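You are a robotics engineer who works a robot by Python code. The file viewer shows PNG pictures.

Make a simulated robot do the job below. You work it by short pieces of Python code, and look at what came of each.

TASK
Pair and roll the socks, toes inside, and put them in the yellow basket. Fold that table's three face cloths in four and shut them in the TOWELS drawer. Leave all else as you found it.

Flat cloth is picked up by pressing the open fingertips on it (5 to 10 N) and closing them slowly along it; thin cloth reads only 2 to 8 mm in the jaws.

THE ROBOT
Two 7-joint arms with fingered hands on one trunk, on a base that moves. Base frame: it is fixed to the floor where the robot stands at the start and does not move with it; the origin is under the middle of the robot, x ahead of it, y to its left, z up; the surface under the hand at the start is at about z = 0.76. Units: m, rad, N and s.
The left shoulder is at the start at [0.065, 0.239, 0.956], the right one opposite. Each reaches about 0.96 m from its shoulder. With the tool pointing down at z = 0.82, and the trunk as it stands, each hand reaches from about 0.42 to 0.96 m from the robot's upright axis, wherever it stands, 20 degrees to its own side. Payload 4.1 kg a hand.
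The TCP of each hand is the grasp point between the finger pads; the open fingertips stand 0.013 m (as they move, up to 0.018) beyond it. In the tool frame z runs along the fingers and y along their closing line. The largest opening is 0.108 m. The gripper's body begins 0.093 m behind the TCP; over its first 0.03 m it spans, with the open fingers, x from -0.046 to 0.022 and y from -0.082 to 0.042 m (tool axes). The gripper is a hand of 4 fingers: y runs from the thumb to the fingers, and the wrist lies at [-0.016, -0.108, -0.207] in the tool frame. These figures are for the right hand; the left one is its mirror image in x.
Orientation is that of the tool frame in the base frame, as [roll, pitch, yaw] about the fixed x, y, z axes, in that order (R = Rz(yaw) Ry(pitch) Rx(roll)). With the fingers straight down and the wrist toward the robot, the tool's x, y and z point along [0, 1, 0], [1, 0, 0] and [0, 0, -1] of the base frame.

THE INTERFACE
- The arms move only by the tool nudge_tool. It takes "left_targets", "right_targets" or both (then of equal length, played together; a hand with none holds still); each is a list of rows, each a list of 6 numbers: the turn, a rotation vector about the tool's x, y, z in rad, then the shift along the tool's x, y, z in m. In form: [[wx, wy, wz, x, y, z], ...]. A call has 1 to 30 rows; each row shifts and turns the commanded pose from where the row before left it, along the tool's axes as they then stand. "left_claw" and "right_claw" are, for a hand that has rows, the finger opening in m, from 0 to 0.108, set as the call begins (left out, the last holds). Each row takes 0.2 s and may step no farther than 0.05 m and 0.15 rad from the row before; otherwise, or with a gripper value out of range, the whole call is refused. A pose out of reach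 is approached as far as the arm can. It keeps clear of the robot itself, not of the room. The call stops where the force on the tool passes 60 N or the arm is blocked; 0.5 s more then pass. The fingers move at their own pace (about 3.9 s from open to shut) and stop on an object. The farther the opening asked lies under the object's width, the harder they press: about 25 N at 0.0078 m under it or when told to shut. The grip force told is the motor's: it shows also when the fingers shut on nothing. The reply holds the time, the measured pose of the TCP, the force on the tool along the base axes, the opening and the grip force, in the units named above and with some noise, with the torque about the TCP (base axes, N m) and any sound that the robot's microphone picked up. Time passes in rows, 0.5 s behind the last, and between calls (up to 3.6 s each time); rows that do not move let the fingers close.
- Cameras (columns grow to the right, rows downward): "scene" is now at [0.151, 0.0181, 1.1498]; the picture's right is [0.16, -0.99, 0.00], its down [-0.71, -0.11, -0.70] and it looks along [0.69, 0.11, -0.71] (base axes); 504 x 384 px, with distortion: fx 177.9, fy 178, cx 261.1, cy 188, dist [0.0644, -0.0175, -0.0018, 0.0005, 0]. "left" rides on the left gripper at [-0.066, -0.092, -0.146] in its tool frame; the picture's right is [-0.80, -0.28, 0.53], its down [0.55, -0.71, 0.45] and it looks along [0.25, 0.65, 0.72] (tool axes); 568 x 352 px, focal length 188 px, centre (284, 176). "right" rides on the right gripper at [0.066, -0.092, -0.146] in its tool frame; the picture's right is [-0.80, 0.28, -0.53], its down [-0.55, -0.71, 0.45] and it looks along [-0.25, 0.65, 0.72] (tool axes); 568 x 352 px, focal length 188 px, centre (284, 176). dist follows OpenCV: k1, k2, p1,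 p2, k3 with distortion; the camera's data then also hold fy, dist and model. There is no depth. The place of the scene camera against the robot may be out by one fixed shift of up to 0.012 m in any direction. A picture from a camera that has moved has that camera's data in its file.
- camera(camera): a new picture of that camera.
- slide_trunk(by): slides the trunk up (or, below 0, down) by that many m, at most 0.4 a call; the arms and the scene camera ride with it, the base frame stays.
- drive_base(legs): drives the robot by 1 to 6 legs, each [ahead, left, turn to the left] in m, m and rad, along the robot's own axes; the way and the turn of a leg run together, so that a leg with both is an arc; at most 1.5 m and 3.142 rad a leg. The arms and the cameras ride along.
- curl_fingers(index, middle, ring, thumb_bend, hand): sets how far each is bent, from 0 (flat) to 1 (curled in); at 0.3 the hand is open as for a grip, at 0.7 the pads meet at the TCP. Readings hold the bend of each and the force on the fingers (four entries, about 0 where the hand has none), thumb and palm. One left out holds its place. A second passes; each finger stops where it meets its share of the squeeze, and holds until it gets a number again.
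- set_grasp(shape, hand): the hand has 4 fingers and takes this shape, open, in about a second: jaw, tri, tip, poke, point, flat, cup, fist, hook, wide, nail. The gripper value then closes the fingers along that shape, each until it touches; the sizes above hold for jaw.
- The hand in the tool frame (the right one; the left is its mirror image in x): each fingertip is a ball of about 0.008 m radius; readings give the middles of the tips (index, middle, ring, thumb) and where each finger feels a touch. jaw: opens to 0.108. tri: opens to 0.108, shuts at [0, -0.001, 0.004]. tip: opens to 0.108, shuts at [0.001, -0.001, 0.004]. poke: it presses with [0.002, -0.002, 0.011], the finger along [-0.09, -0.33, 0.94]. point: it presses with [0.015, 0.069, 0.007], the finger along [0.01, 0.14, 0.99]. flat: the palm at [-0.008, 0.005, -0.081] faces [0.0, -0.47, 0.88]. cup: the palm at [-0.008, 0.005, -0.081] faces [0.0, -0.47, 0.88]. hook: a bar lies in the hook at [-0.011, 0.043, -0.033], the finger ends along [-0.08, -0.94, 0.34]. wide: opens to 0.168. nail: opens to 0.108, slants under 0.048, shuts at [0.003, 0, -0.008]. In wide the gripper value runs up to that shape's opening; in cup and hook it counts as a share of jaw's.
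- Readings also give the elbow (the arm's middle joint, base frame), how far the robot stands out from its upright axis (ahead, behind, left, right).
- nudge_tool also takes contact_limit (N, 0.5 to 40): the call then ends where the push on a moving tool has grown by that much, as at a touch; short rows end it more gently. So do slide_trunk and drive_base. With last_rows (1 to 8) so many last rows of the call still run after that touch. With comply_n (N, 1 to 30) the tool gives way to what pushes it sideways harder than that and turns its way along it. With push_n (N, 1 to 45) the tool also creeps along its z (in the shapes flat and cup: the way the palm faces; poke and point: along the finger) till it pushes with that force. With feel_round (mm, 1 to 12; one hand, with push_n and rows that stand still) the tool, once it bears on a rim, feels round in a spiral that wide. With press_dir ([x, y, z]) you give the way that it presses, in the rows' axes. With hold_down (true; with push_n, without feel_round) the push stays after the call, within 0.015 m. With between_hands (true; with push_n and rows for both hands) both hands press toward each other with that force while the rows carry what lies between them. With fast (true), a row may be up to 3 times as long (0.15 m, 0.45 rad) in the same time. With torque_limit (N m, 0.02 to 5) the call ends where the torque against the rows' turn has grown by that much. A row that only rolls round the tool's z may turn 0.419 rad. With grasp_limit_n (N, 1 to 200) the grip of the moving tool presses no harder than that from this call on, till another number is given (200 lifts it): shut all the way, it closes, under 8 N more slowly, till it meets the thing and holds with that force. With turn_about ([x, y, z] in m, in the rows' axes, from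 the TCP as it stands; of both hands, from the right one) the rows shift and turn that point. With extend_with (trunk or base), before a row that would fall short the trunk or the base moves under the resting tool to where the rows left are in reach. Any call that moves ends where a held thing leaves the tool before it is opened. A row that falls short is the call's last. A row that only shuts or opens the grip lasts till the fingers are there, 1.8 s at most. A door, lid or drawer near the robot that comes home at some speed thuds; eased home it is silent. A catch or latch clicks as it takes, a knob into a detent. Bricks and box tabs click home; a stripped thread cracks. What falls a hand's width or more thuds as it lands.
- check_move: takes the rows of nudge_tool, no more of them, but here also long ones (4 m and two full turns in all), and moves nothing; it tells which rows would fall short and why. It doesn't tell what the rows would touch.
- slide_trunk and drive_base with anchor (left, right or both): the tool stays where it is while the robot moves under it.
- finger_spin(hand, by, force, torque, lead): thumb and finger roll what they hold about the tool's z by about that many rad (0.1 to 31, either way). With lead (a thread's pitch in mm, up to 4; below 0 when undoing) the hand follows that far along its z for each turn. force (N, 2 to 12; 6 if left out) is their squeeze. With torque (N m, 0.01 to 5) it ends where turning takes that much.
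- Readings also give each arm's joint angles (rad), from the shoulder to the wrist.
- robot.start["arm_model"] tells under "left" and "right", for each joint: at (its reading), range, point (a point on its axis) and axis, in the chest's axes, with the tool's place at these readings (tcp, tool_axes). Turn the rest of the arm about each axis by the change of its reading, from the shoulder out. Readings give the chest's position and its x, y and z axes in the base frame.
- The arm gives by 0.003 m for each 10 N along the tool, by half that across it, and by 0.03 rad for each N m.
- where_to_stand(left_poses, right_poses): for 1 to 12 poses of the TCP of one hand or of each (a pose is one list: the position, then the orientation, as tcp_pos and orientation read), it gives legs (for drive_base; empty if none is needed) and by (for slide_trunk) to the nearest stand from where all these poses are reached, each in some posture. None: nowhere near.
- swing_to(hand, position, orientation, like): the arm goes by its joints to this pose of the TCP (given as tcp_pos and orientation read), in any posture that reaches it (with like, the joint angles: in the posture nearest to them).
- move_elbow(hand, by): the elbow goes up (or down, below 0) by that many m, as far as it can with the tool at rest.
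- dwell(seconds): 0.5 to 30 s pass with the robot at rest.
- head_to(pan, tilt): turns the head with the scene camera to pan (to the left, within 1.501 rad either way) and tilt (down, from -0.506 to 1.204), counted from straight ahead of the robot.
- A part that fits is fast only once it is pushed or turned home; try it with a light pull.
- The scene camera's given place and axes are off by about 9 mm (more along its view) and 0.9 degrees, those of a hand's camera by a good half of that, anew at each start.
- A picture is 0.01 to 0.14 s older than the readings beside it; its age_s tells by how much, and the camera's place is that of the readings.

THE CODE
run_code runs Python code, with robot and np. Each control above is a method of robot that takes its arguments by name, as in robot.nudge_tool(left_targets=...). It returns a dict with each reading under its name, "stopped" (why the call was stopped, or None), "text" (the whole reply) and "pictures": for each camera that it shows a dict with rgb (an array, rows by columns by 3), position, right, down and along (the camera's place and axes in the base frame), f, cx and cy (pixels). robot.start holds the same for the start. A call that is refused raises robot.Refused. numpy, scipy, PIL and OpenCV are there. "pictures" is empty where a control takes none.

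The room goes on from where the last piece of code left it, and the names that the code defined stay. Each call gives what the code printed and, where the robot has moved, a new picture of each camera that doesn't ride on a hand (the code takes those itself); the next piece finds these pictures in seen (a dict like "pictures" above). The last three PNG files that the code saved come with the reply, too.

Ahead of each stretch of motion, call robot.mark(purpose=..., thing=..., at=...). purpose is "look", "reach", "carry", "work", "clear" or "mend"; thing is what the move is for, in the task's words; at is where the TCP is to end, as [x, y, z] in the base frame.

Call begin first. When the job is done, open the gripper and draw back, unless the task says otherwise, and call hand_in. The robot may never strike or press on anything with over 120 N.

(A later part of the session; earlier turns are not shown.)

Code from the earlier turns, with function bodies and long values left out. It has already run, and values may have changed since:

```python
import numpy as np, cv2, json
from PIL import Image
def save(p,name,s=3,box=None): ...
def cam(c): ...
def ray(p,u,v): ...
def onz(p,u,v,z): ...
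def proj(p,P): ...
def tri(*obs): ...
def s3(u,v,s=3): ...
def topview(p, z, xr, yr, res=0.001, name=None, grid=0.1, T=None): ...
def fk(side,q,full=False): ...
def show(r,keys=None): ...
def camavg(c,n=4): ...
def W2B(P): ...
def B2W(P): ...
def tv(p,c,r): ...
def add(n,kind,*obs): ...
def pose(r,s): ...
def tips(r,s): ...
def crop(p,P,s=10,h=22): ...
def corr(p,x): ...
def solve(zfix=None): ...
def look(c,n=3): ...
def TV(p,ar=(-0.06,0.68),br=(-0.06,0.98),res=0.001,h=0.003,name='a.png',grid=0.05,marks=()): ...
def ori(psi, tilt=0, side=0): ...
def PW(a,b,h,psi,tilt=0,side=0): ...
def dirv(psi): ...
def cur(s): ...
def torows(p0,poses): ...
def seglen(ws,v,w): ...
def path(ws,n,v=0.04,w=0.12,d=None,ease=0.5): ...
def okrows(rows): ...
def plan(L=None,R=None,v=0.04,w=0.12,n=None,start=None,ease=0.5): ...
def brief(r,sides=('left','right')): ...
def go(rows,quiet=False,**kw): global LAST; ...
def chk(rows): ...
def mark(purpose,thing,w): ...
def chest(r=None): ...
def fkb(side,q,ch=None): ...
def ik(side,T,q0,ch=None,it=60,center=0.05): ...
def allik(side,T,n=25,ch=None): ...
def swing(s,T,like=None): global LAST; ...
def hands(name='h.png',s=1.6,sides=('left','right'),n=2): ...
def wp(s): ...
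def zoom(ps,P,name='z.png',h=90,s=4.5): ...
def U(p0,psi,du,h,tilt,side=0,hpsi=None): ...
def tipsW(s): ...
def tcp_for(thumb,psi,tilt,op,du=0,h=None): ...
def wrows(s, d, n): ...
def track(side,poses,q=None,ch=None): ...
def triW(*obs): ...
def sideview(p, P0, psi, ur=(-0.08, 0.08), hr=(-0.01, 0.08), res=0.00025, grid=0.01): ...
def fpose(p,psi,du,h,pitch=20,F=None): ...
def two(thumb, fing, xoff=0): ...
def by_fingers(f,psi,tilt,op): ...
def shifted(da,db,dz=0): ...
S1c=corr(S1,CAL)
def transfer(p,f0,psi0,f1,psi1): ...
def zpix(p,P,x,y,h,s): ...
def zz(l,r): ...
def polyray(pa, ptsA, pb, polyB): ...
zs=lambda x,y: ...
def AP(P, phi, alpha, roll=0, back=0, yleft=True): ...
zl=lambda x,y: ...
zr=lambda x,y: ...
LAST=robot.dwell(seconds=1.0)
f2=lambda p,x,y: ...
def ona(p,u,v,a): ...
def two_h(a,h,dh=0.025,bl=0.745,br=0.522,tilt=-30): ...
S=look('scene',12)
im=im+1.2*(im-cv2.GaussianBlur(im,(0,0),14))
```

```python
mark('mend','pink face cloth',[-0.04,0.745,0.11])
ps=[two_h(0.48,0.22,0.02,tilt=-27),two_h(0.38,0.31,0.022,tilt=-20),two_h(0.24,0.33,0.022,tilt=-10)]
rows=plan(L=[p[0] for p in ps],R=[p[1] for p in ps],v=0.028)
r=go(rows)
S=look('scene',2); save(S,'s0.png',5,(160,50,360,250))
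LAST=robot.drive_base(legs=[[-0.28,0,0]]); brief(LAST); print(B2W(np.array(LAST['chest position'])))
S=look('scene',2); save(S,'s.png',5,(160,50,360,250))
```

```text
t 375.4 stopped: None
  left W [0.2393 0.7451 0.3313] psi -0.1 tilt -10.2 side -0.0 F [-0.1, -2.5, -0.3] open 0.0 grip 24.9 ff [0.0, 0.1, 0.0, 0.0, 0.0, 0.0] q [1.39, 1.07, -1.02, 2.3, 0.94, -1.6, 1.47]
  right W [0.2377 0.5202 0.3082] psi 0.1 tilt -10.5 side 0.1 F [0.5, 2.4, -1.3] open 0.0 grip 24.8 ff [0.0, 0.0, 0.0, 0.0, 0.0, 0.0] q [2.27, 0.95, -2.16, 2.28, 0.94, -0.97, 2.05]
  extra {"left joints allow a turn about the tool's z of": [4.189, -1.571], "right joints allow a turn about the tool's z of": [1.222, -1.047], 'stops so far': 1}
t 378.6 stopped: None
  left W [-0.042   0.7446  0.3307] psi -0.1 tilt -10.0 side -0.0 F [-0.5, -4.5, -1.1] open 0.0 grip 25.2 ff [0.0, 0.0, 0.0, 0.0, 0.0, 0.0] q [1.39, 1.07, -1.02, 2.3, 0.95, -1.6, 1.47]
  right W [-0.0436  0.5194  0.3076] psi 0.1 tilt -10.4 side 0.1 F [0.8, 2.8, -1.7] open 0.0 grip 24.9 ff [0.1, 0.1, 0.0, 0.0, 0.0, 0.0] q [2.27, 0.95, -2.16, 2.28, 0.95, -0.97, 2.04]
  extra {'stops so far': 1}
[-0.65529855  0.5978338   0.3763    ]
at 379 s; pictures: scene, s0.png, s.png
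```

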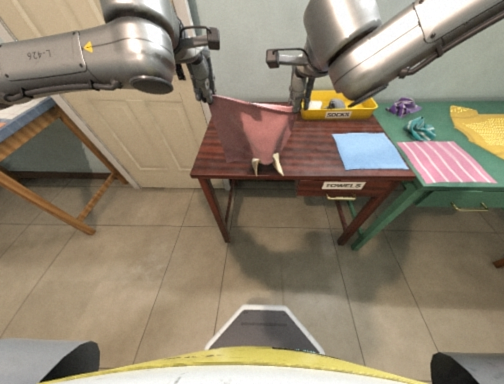

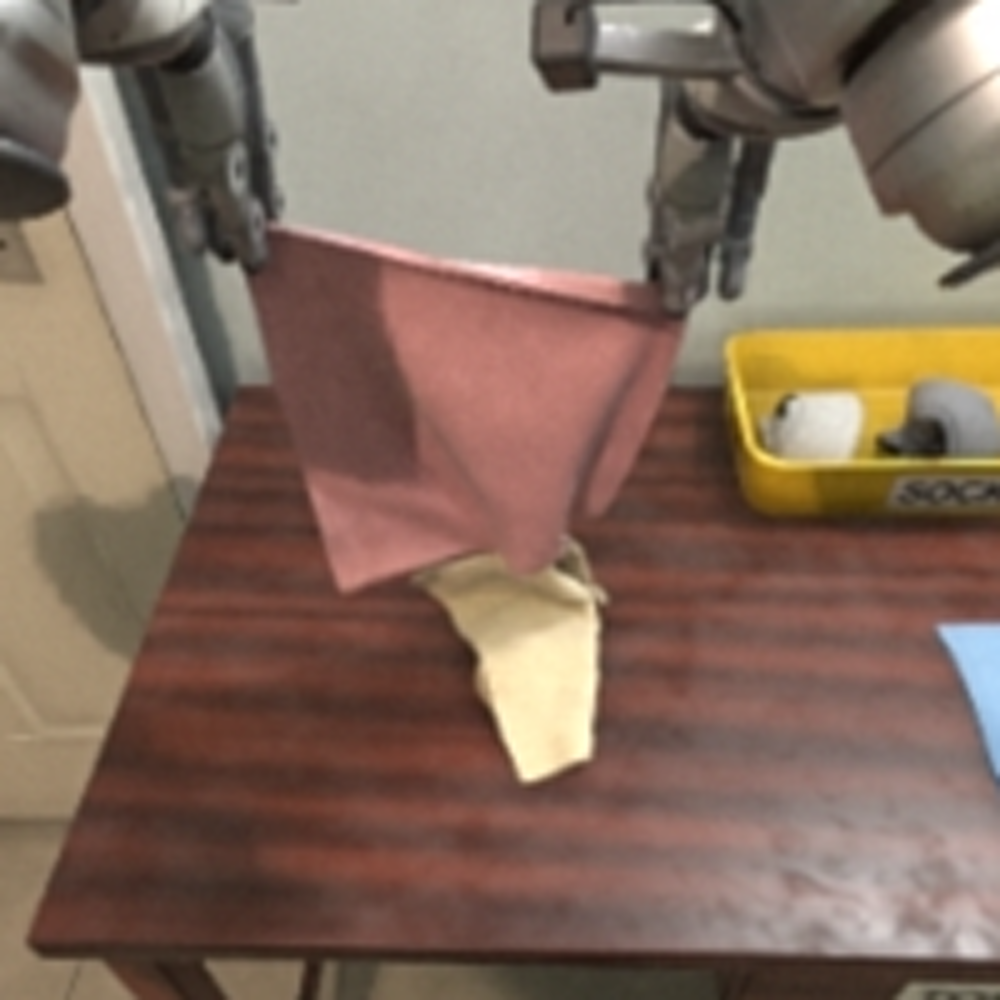

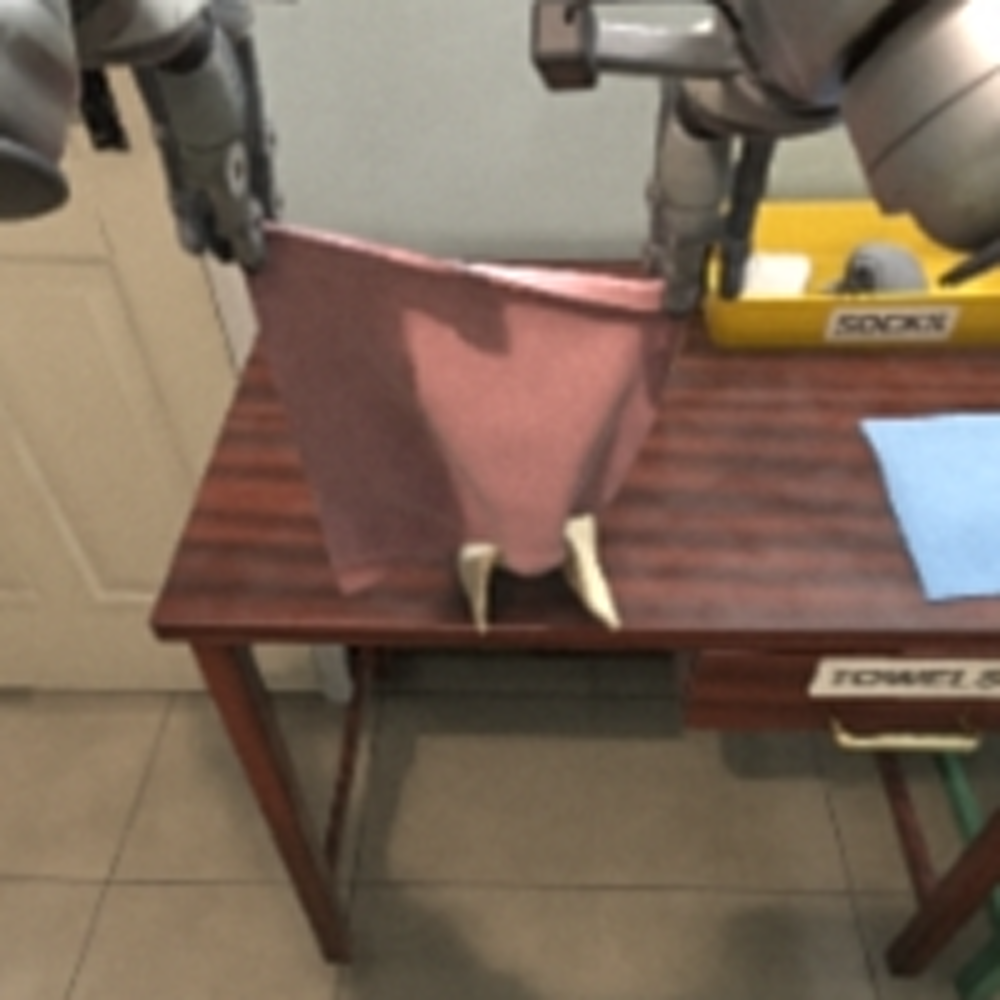

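```python
def two_h(a,h,dh=0.022,bl=0.743,br=0.521,tilt=-30): return PW(a,bl,h,0,tilt),PW(a,br,h-dh,0,tilt)
ps=[two_h(-0.065,0.22,tilt=-10),two_h(-0.07,0.12,tilt=-10),two_h(-0.06,0.06,tilt=-10)]
rows=plan(L=[p[0] for p in ps],R=[p[1] for p in ps],v=0.022); chk(rows)
r=go(rows)
LAST=robot.dwell(seconds=1.0)
S=look('scene',3); Lp=look('left',2); Rp=look('right',2)
save(S,'s.png',6,(190,130,340,290)); save(Lp,'l.png',2); save(Rp,'r.png',2)
```

```text
13 rows: every row is in reach
left fingertips at the last pose, as now bent (base frame): [[0.673, 0.854, 0.834], [0.668, 0.877, 0.835], [0.669, 0.892, 0.838], [0.662, 0.863, 0.834]]
right fingertips at the last pose, as now bent (base frame): [[0.64, 0.654, 0.812], [0.634, 0.635, 0.813], [0.625, 0.618, 0.817], [0.626, 0.647, 0.812]]
t 383.4 stopped: None
  left W [-0.0605  0.7424  0.0602] psi -0.0 tilt -9.9 side -0.2 F [0.2, -1.6, -0.3] open 0.0 grip 25.1 ff [0.1, 0.1, 0.0, 0.1, 0.0, 0.0] q [0.93, 0.93, -1.35, 2.21, 0.24, -1.41, 1.62]
  right W [-0.0601  0.5206  0.0383] psi 0.0 tilt -10.0 side 0.0 F [0.0, 0.6, 0.1] open 0.0 grip 25.4 ff [0.0, 0.0, 0.1, 0.0, 0.0, 0.0] q [1.6, 0.73, -2.16, 2.14, 0.32, -1.22, 2.33]
  extra {"left joints allow a turn about the tool's z of": [1.396, -1.396], "right joints allow a turn about the tool's z of": [1.222, -6.283], 'stops so far': 1}
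at 385 s; pictures: scene, s.png, l.png, r.png
```

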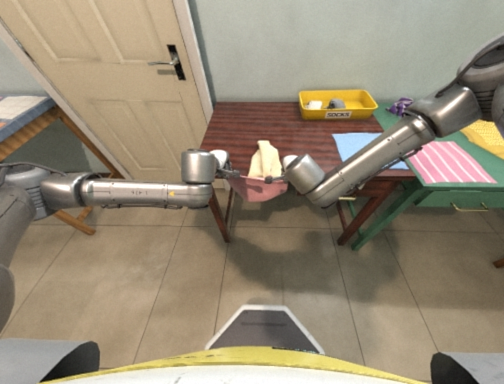

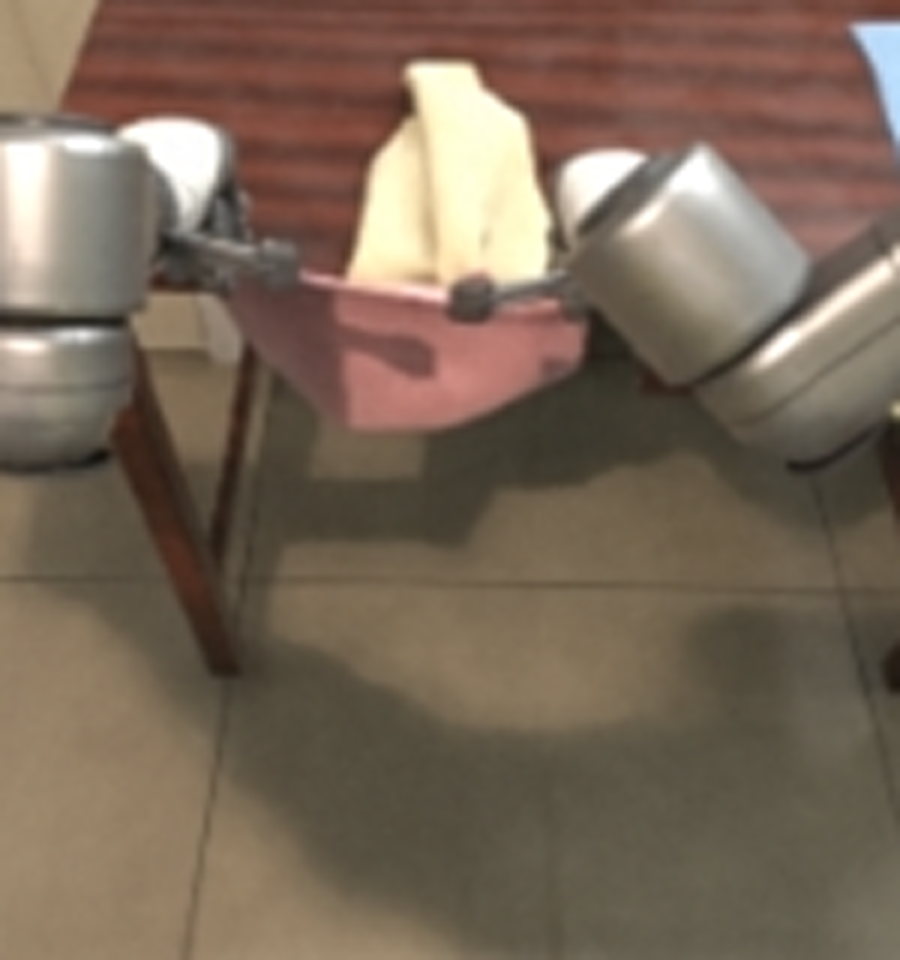

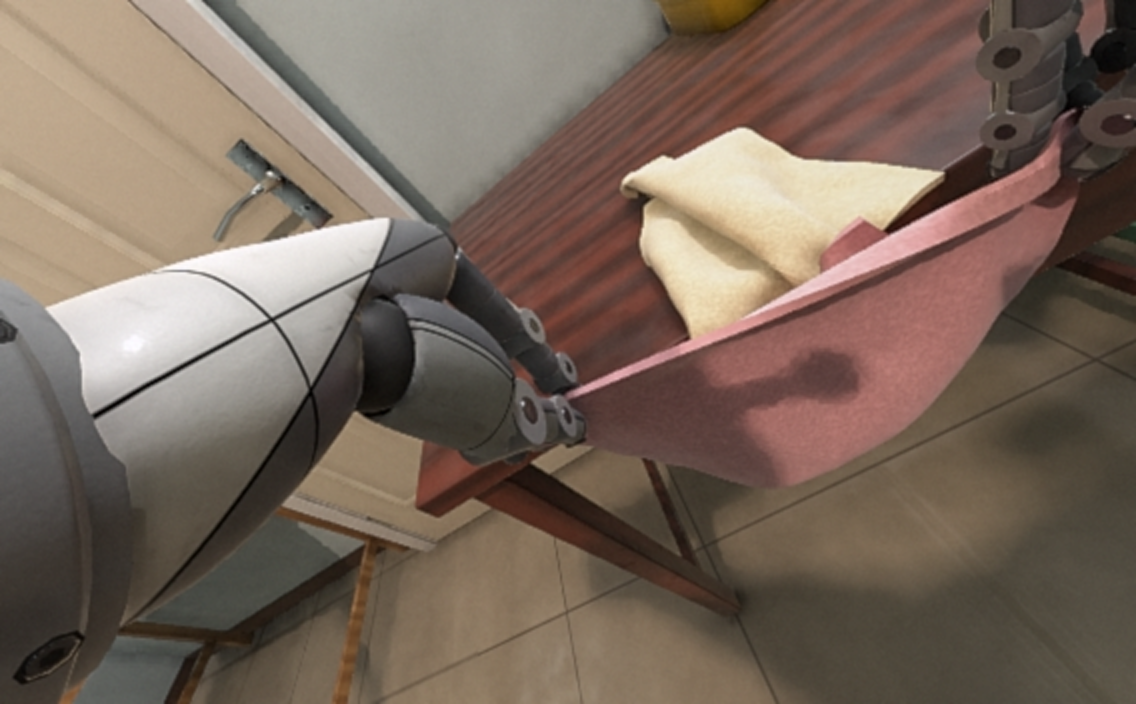

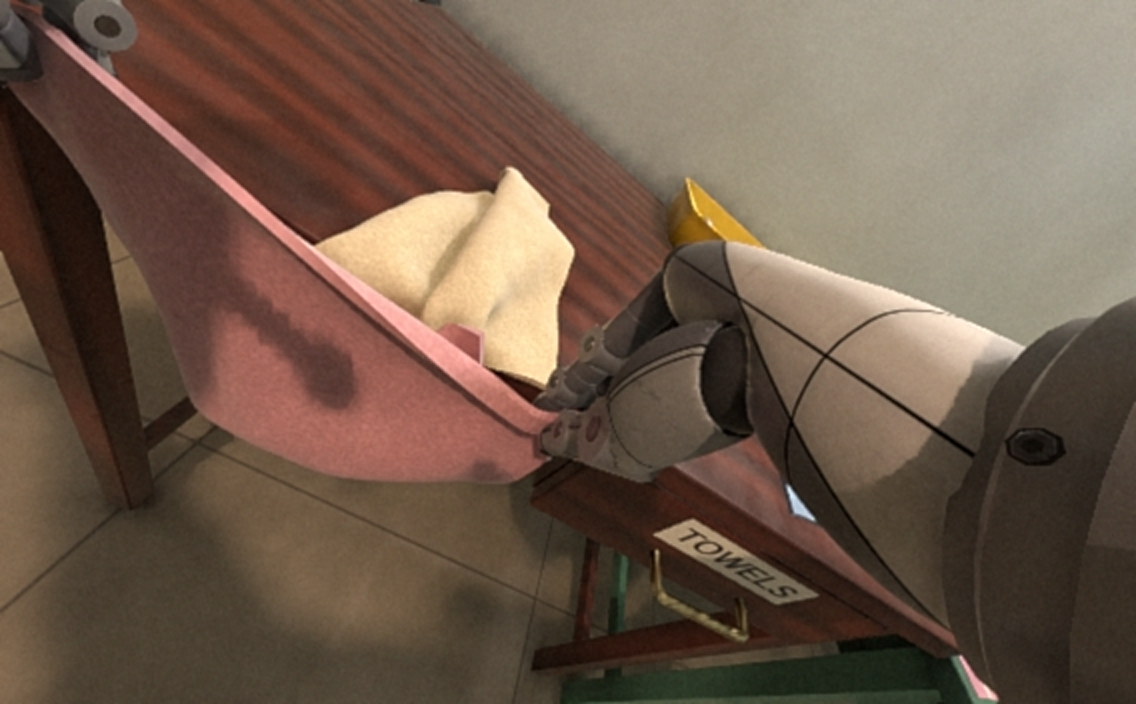

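```python
ps=[two_h(-0.075,0.25,tilt=-10),two_h(-0.085,0.40,tilt=-15),two_h(-0.085,0.50,tilt=-22)]
track('left',[p[0] for p in ps]); track('right',[p[1] for p in ps])
rows=plan(L=[p[0] for p in ps],R=[p[1] for p in ps],v=0.035); chk(rows)
```

```text
[-0.075  0.743  0.25 ] [ 1.44  1.14 -1.38  2.43  0.75 -1.46  1.7 ] err 0.000 elbow [-0.29  1.09  0.44]
   [-0.085  0.743  0.4  ] [ 1.84  1.26 -1.39  2.42  1.08 -1.42  1.65] err 0.000 elbow [-0.34  1.09  0.56]
   [-0.085  0.743  0.5  ] [ 2.02  1.29 -1.36  2.34  1.18 -1.43  1.57] err 0.000 elbow [-0.36  1.08  0.6 ]
   [-0.075  0.521  0.228] [ 1.59  0.95 -1.57  2.37  0.74 -1.48  1.89] err 0.000 elbow [-0.24  0.17  0.46]
   [-0.085  0.521  0.378] [ 1.93  1.07 -1.5   2.39  1.05 -1.46  1.83] err 0.000 elbow [-0.29  0.17  0.58]
   [-0.085  0.521  0.478] [ 2.09  1.11 -1.45  2.33  1.14 -1.47  1.74] err 0.000 elbow [-0.32  0.17  0.62]
13 rows: every row is in reach
left fingertips at the last pose, as now bent (base frame): [[0.649, 0.856, 1.277], [0.643, 0.879, 1.275], [0.644, 0.894, 1.279], [0.637, 0.865, 1.274]]
right fingertips at the last pose, as now bent (base frame): [[0.616, 0.659, 1.254], [0.61, 0.64, 1.253], [0.601, 0.623, 1.256], [0.602, 0.651, 1.251]]
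at 385 s; pictures: scene
```

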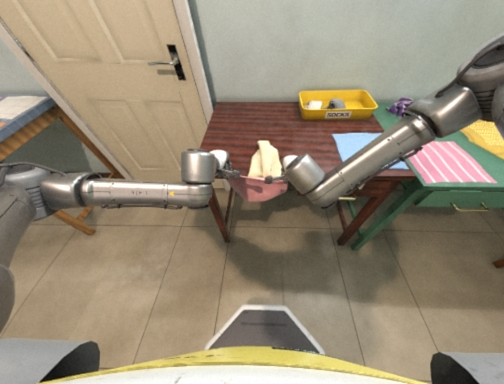

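```python
r=go(rows)
S=look('scene',2); save(S,'s0.png',4,(150,0,380,260))
```

```text
t 388.6 stopped: None
  left W [-0.0851  0.7416  0.5003] psi 0.3 tilt -22.0 side 0.3 F [1.1, -1.3, -0.4] open 0.0 grip 24.9 ff [0.0, 0.0, 0.0, 0.1, 0.0, 0.1] q [1.66, 1.12, -0.86, 2.33, 1.11, -1.76, 1.46]
  right W [-0.0856  0.5222  0.4768] psi -0.0 tilt -22.1 side -0.1 F [-2.4, -0.2, -1.6] open 0.0 grip 25.1 ff [0.1, 0.0, 0.0, 0.1, 0.1, 0.1] q [2.45, 1.11, -1.89, 2.34, 1.16, -1.2, 1.86]
  extra {"left joints allow a turn about the tool's z of": [4.189, -2.269], "right joints allow a turn about the tool's z of": [1.222, -4.363], 'stops so far': 1}
at 389 s; pictures: scene, s0.png
```

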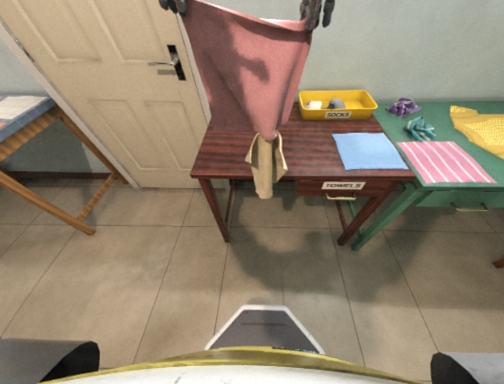

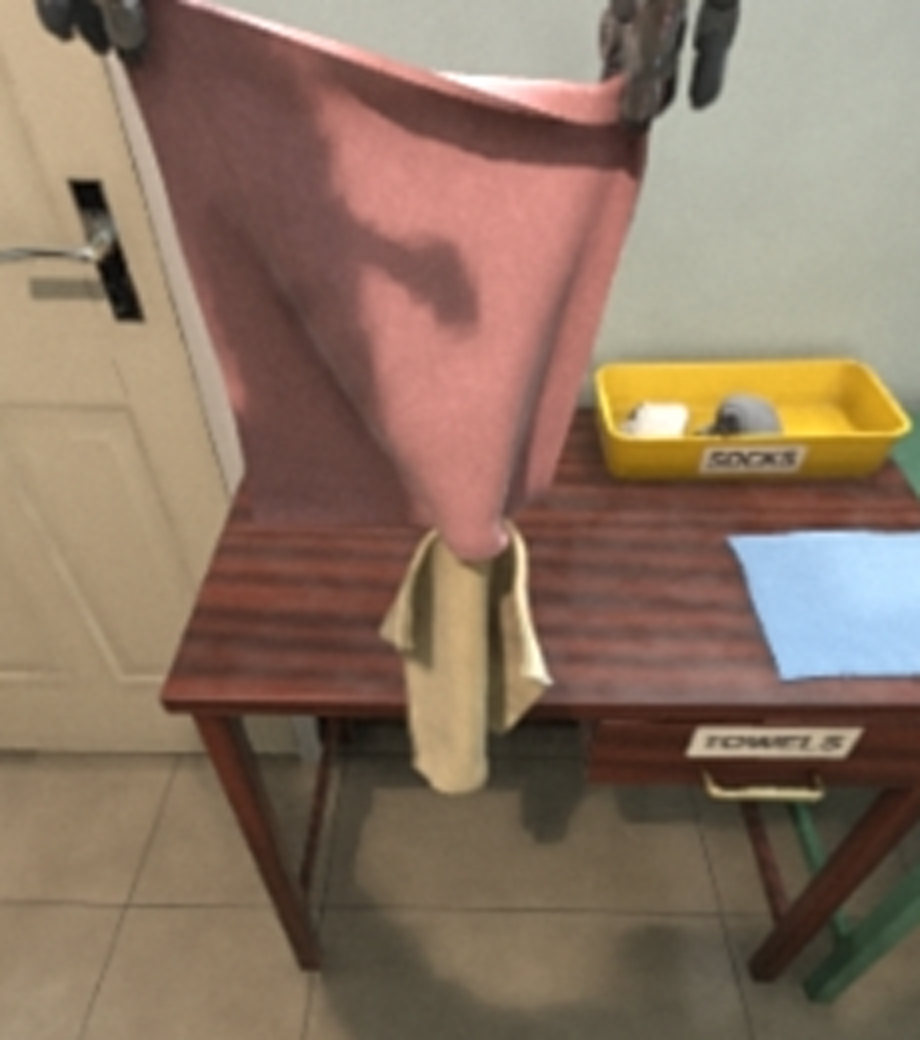

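```python
def two2(a,h,da=0,dh=0,tilt=0,bl=0.743,br=0.520): return PW(a,bl,h,0,tilt),PW(a-da,br,h-dh,0,tilt)
ps=[two2(-0.085,0.35,0,0.022,-14),two2(-0.08,0.2,0,0.022,-8),two2(-0.06,0.09,0,0.02,-3),two2(-0.01,0.05,0.008,0.012,0)]
rows=plan(L=[p[0] for p in ps],R=[p[1] for p in ps],v=0.03); 
r=go(rows,quiet=True)
ps=[two2(0.05,0.04,0.018,0.004,3),two2(0.15,0.035,0.022,0,5)]
rows=plan(L=[p[0] for p in ps],R=[p[1] for p in ps],v=0.012); 
r=go(rows)
S=look('scene',3); Lp=look('left',2); Rp=look('right',2)
save(S,'s.png',6,(190,110,340,270)); save(Lp,'l.png',2); save(Rp,'r.png',2)
```

```text
t 399.8 stopped: None
  left W [0.1497 0.7426 0.0359] psi 0.1 tilt 4.8 side -0.1 F [-1.4, -0.9, -0.7] open 0.0 grip 25.1 ff [0.1, 0.0, 0.1, 0.0, 0.0, 0.0] q [1.2, 0.62, -1.3, 1.29, 0.88, -1.05, 1.08]
  right W [0.128  0.5202 0.0346] psi -0.0 tilt 5.0 side 0.2 F [-1.1, 0.9, -0.3] open 0.0 grip 24.4 ff [0.1, 0.1, 0.0, 0.0, 0.0, 0.0] q [1.69, 0.52, -2.17, 1.38, 1.17, -0.61, 1.62]
  extra {"left joints allow a turn about the tool's z of": [1.047, -0.873], "right joints allow a turn about the tool's z of": [1.047, -0.349], 'stops so far': 1}
at 400 s; pictures: scene, s.png, l.png, r.png
```

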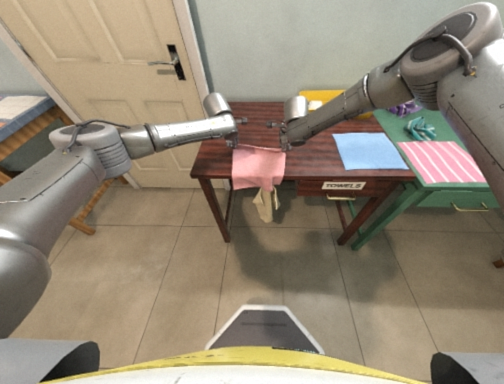

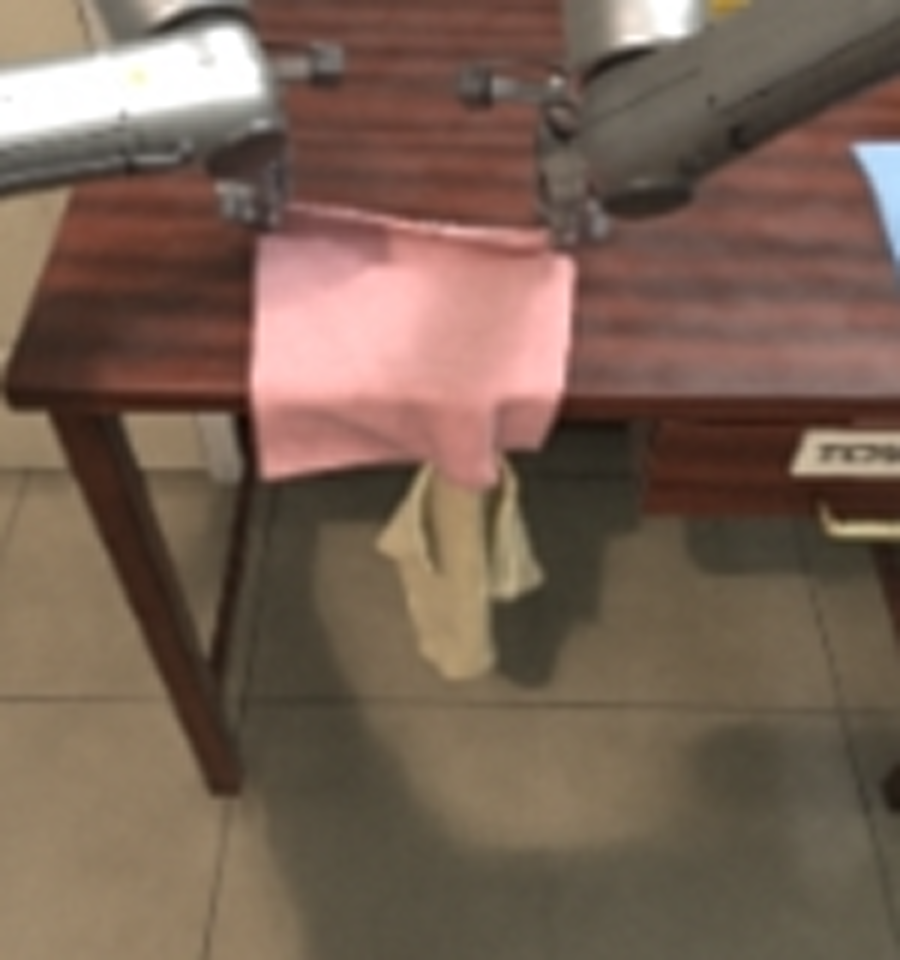

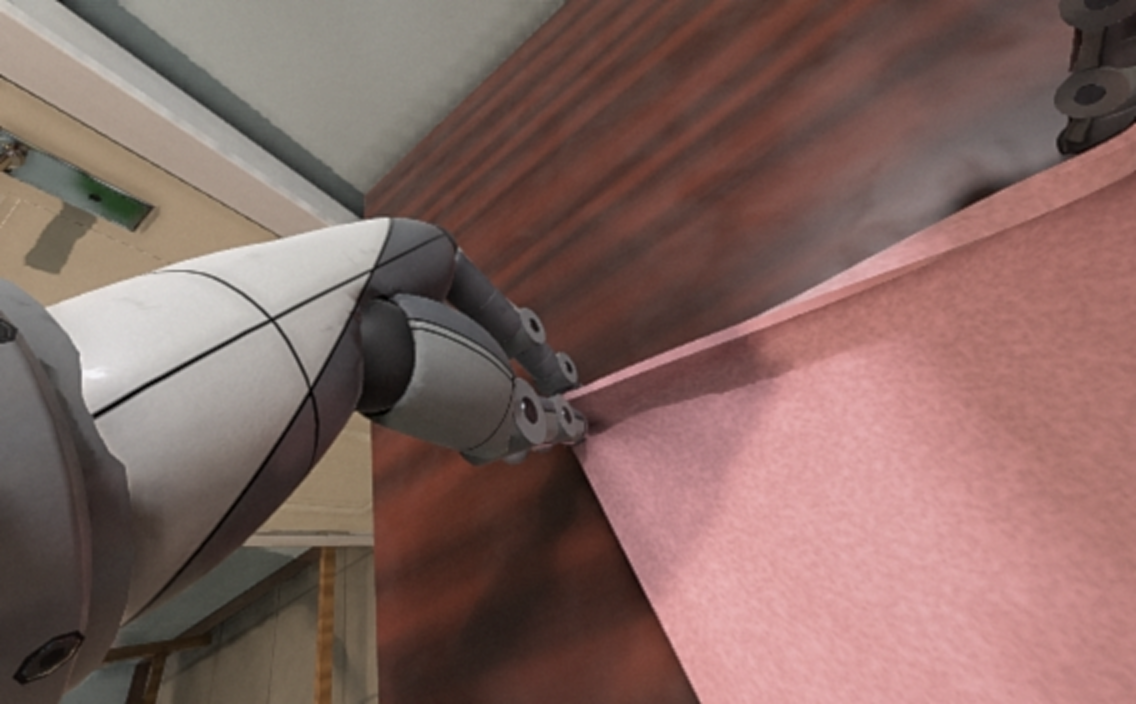

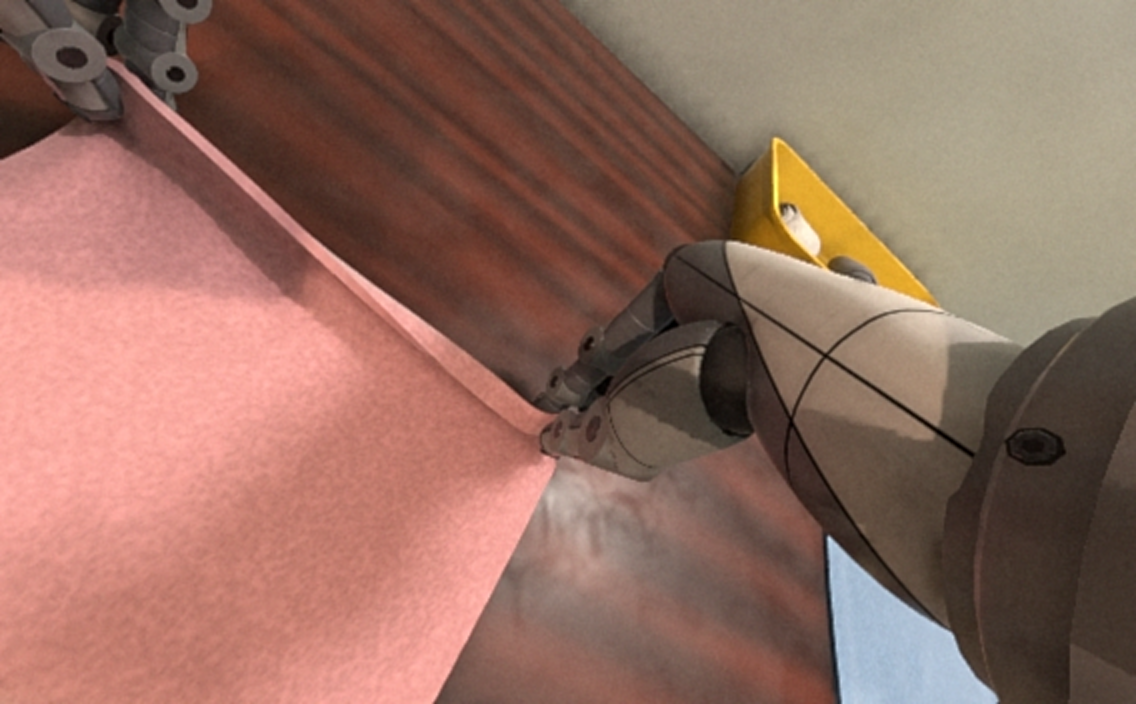

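```python
mark('work','pink face cloth',[0.29,0.743,0.035])
LAST=robot.drive_base(legs=[[0.14,0,0]],contact_limit=15); brief(LAST); print(B2W(np.array(LAST['chest position'])))
S=look('scene',3); Lp=look('left',2); Rp=look('right',2)
save(S,'s.png',6,(190,110,340,270)); save(Lp,'l.png',2); save(Rp,'r.png',2)
```

```text
t 404.4 stopped: None
  left W [0.2877 0.7429 0.0355] psi 0.1 tilt 4.8 side 0.0 F [-1.0, -1.7, -1.5] open 0.0 grip 24.9 ff [0.0, 0.0, 0.0, 0.0, 0.1, 0.0] q [1.2, 0.62, -1.3, 1.29, 0.87, -1.05, 1.08]
  right W [0.2652 0.5211 0.0346] psi -0.0 tilt 4.9 side 0.2 F [-1.5, 1.3, -2.2] open 0.0 grip 25.4 ff [0.1, 0.0, 0.0, 0.0, 0.0, 0.0] q [1.69, 0.52, -2.17, 1.39, 1.16, -0.61, 1.62]
  extra {'stops so far': 1}
[-0.51649598  0.59820044  0.3766    ]
at 405 s; pictures: scene, s.png, l.png, r.png
```

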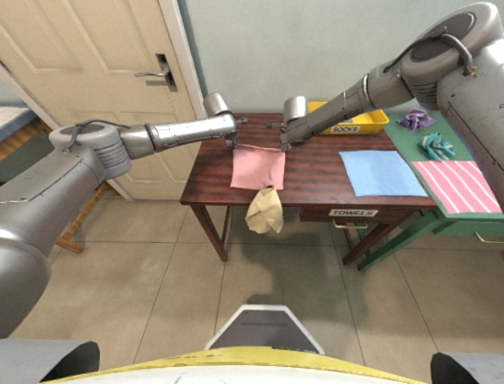

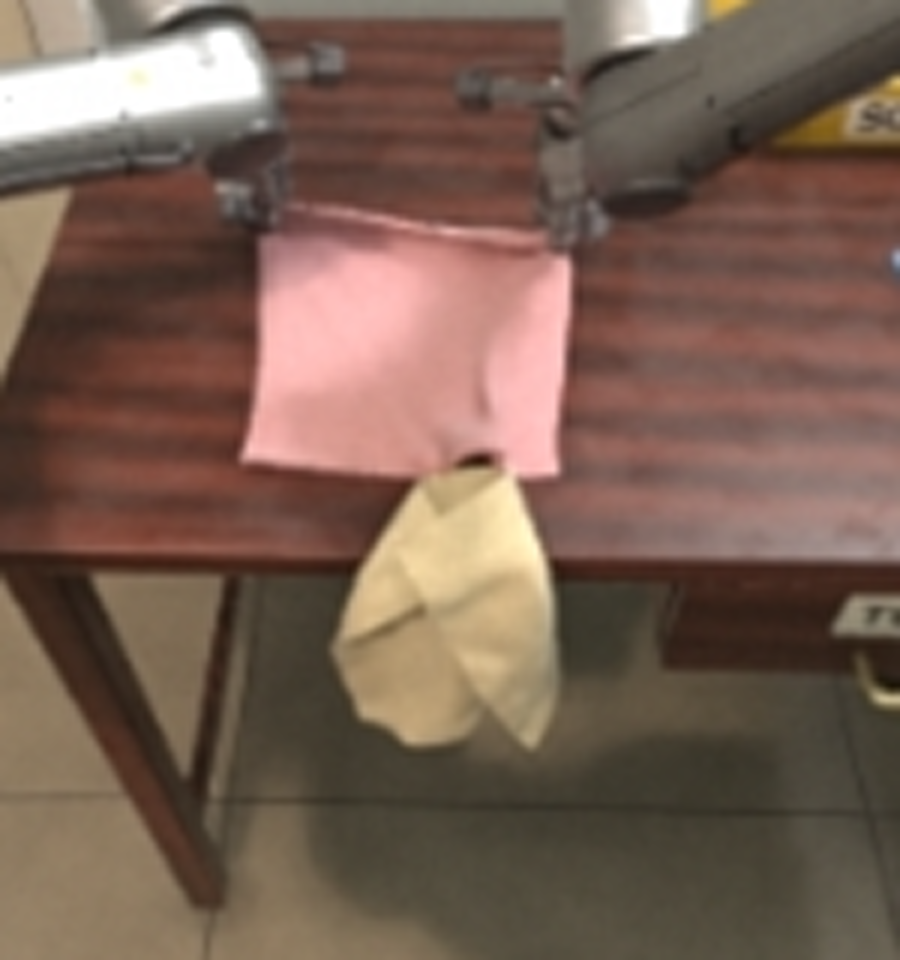

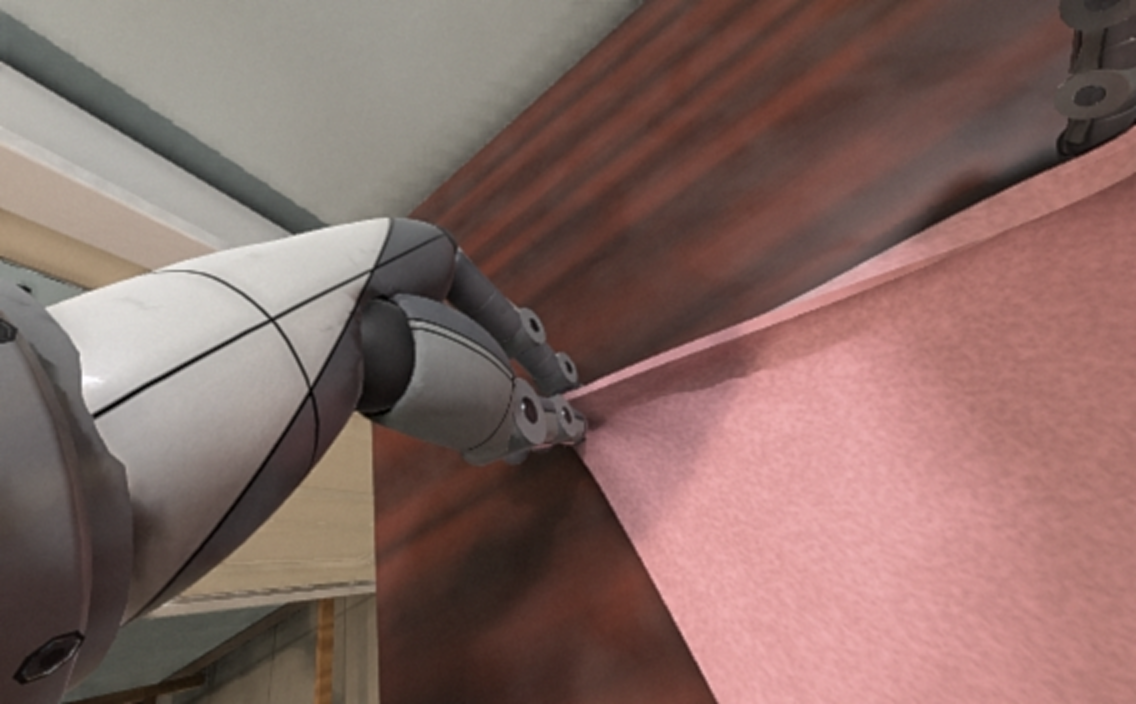

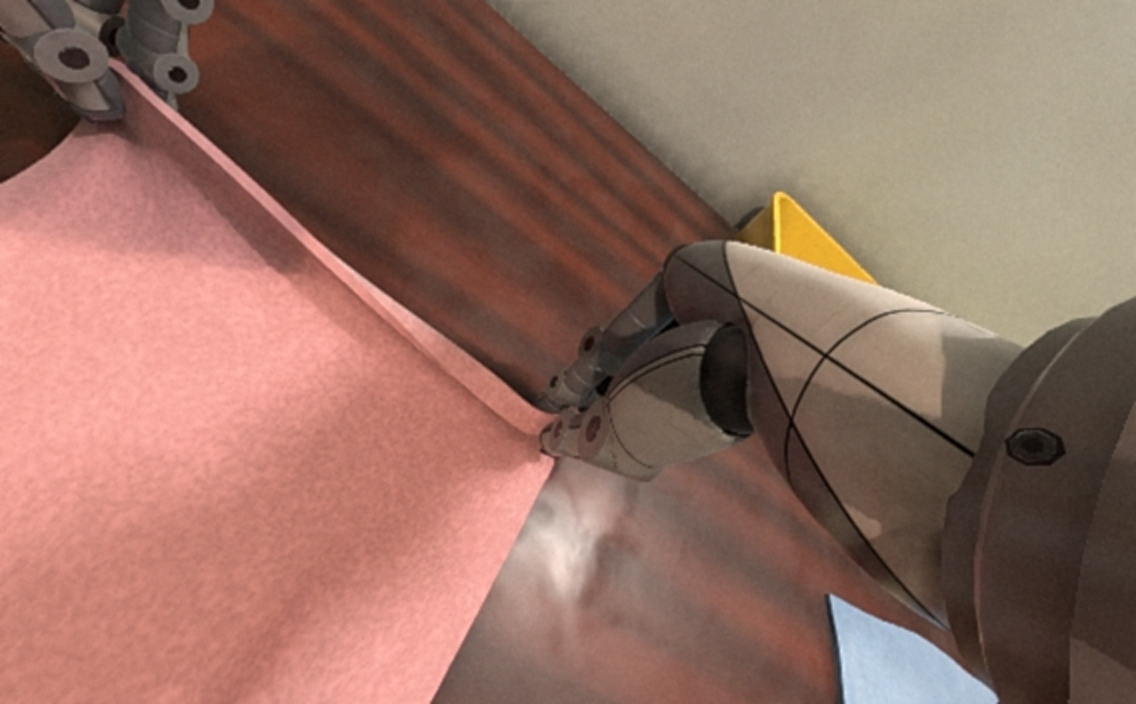

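```python
mark('work','pink face cloth',[0.42,0.743,0.035])
LAST=robot.drive_base(legs=[[0.125,0,0]],contact_limit=15); brief(LAST); print(B2W(np.array(LAST['chest position'])))
S=look('scene',6)
save(S,'s.png',7,(205,125,325,255)); TV(S,(-0.1,0.48),(0.42,0.85),0.0006,0.005,'a.png');
```

```text
t 408.8 stopped: None
  left W [0.4126 0.7434 0.0357] psi 0.1 tilt 4.8 side 0.0 F [-0.8, -1.7, -1.3] open 0.0 grip 25.1 ff [0.0, 0.0, 0.0, 0.1, 0.0, 0.1] q [1.2, 0.62, -1.3, 1.29, 0.87, -1.05, 1.08]
  right W [0.39   0.5215 0.0347] psi -0.0 tilt 4.9 side 0.2 F [-1.0, 2.0, 0.2] open 0.0 grip 25.2 ff [0.0, 0.1, 0.0, 0.1, 0.0, 0.0] q [1.69, 0.52, -2.17, 1.39, 1.16, -0.61, 1.62]
  extra {'stops so far': 1}
[-0.39160141  0.59869813  0.3766    ]
at 409 s; pictures: scene, s.png, a.png
```

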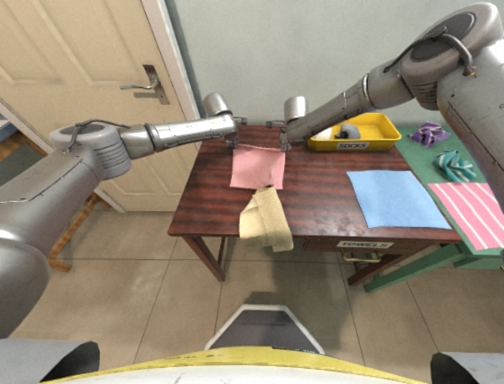

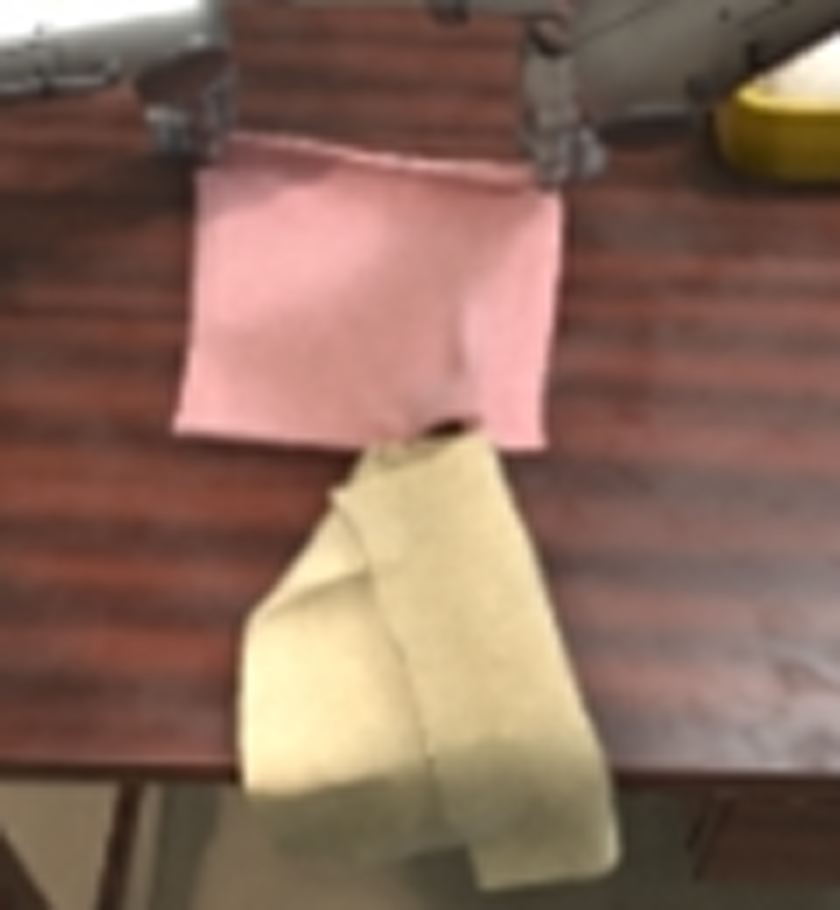

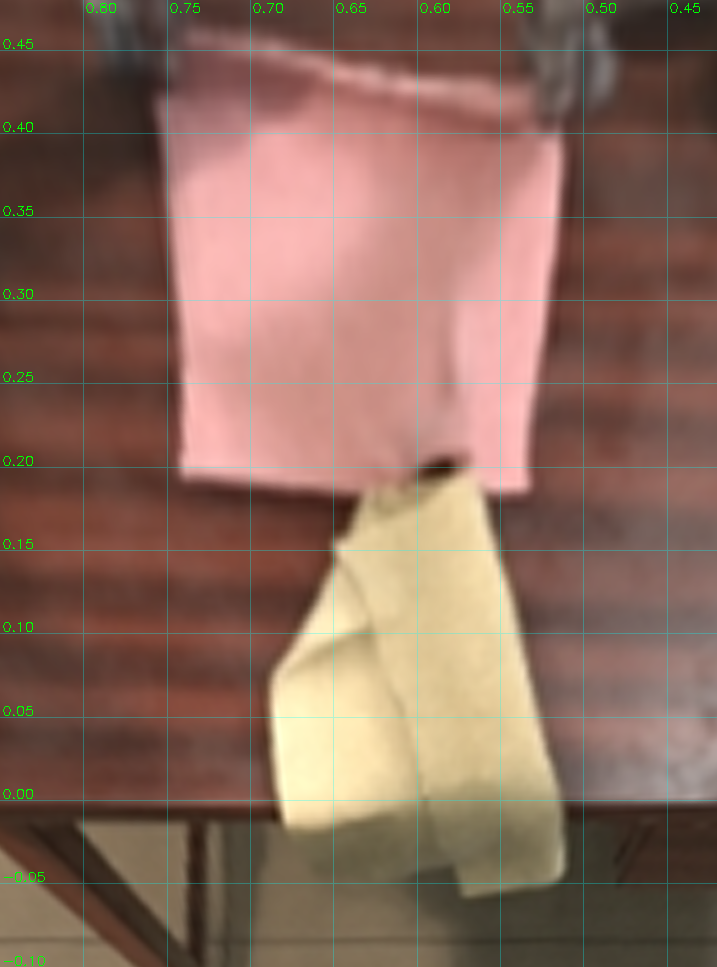

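```python
mark('work','pink face cloth',[0.205,0.745,0.028])
ps=[two2(0.39,0.078,0.018,0.012,-3),two2(0.335,0.108,0.005,0.022,-10),two2(0.275,0.088,-0.01,0.018,-16),two2(0.232,0.052,-0.018,0.01,-20)]
rows=plan(L=[p[0] for p in ps],R=[p[1] for p in ps],v=0.016)
r=go(rows)
S=look('scene',4); Lp=look('left',3); Rp=look('right',3)
save(S,'s.png',7,(205,125,325,255)); save(Lp,'l.png',2); save(Rp,'r.png',2)
```

```text
t 413.5 stopped: None
  left W [0.2321 0.7428 0.0521] psi 0.2 tilt -19.9 side -0.2 F [0.9, -2.7, 0.0] open 0.0 grip 25.0 ff [0.1, 0.1, 0.1, 0.0, 0.1, 0.0] q [0.85, 0.88, -1.35, 2.11, -0.02, -1.35, 1.64]
  right W [0.2506 0.5196 0.042 ] psi 0.3 tilt -19.9 side 0.0 F [-0.6, -0.2, -1.7] open 0.0 grip 25.5 ff [0.0, 0.0, 0.0, 0.1, 0.0, 0.0] q [1.54, 0.71, -2.16, 2.02, 0.15, -1.26, 2.35]
  extra {"left joints allow a turn about the tool's z of": [6.283, -0.873], "right joints allow a turn about the tool's z of": [1.222, -6.283], 'stops so far': 1}
at 414 s; pictures: scene, s.png, l.png, r.png
```

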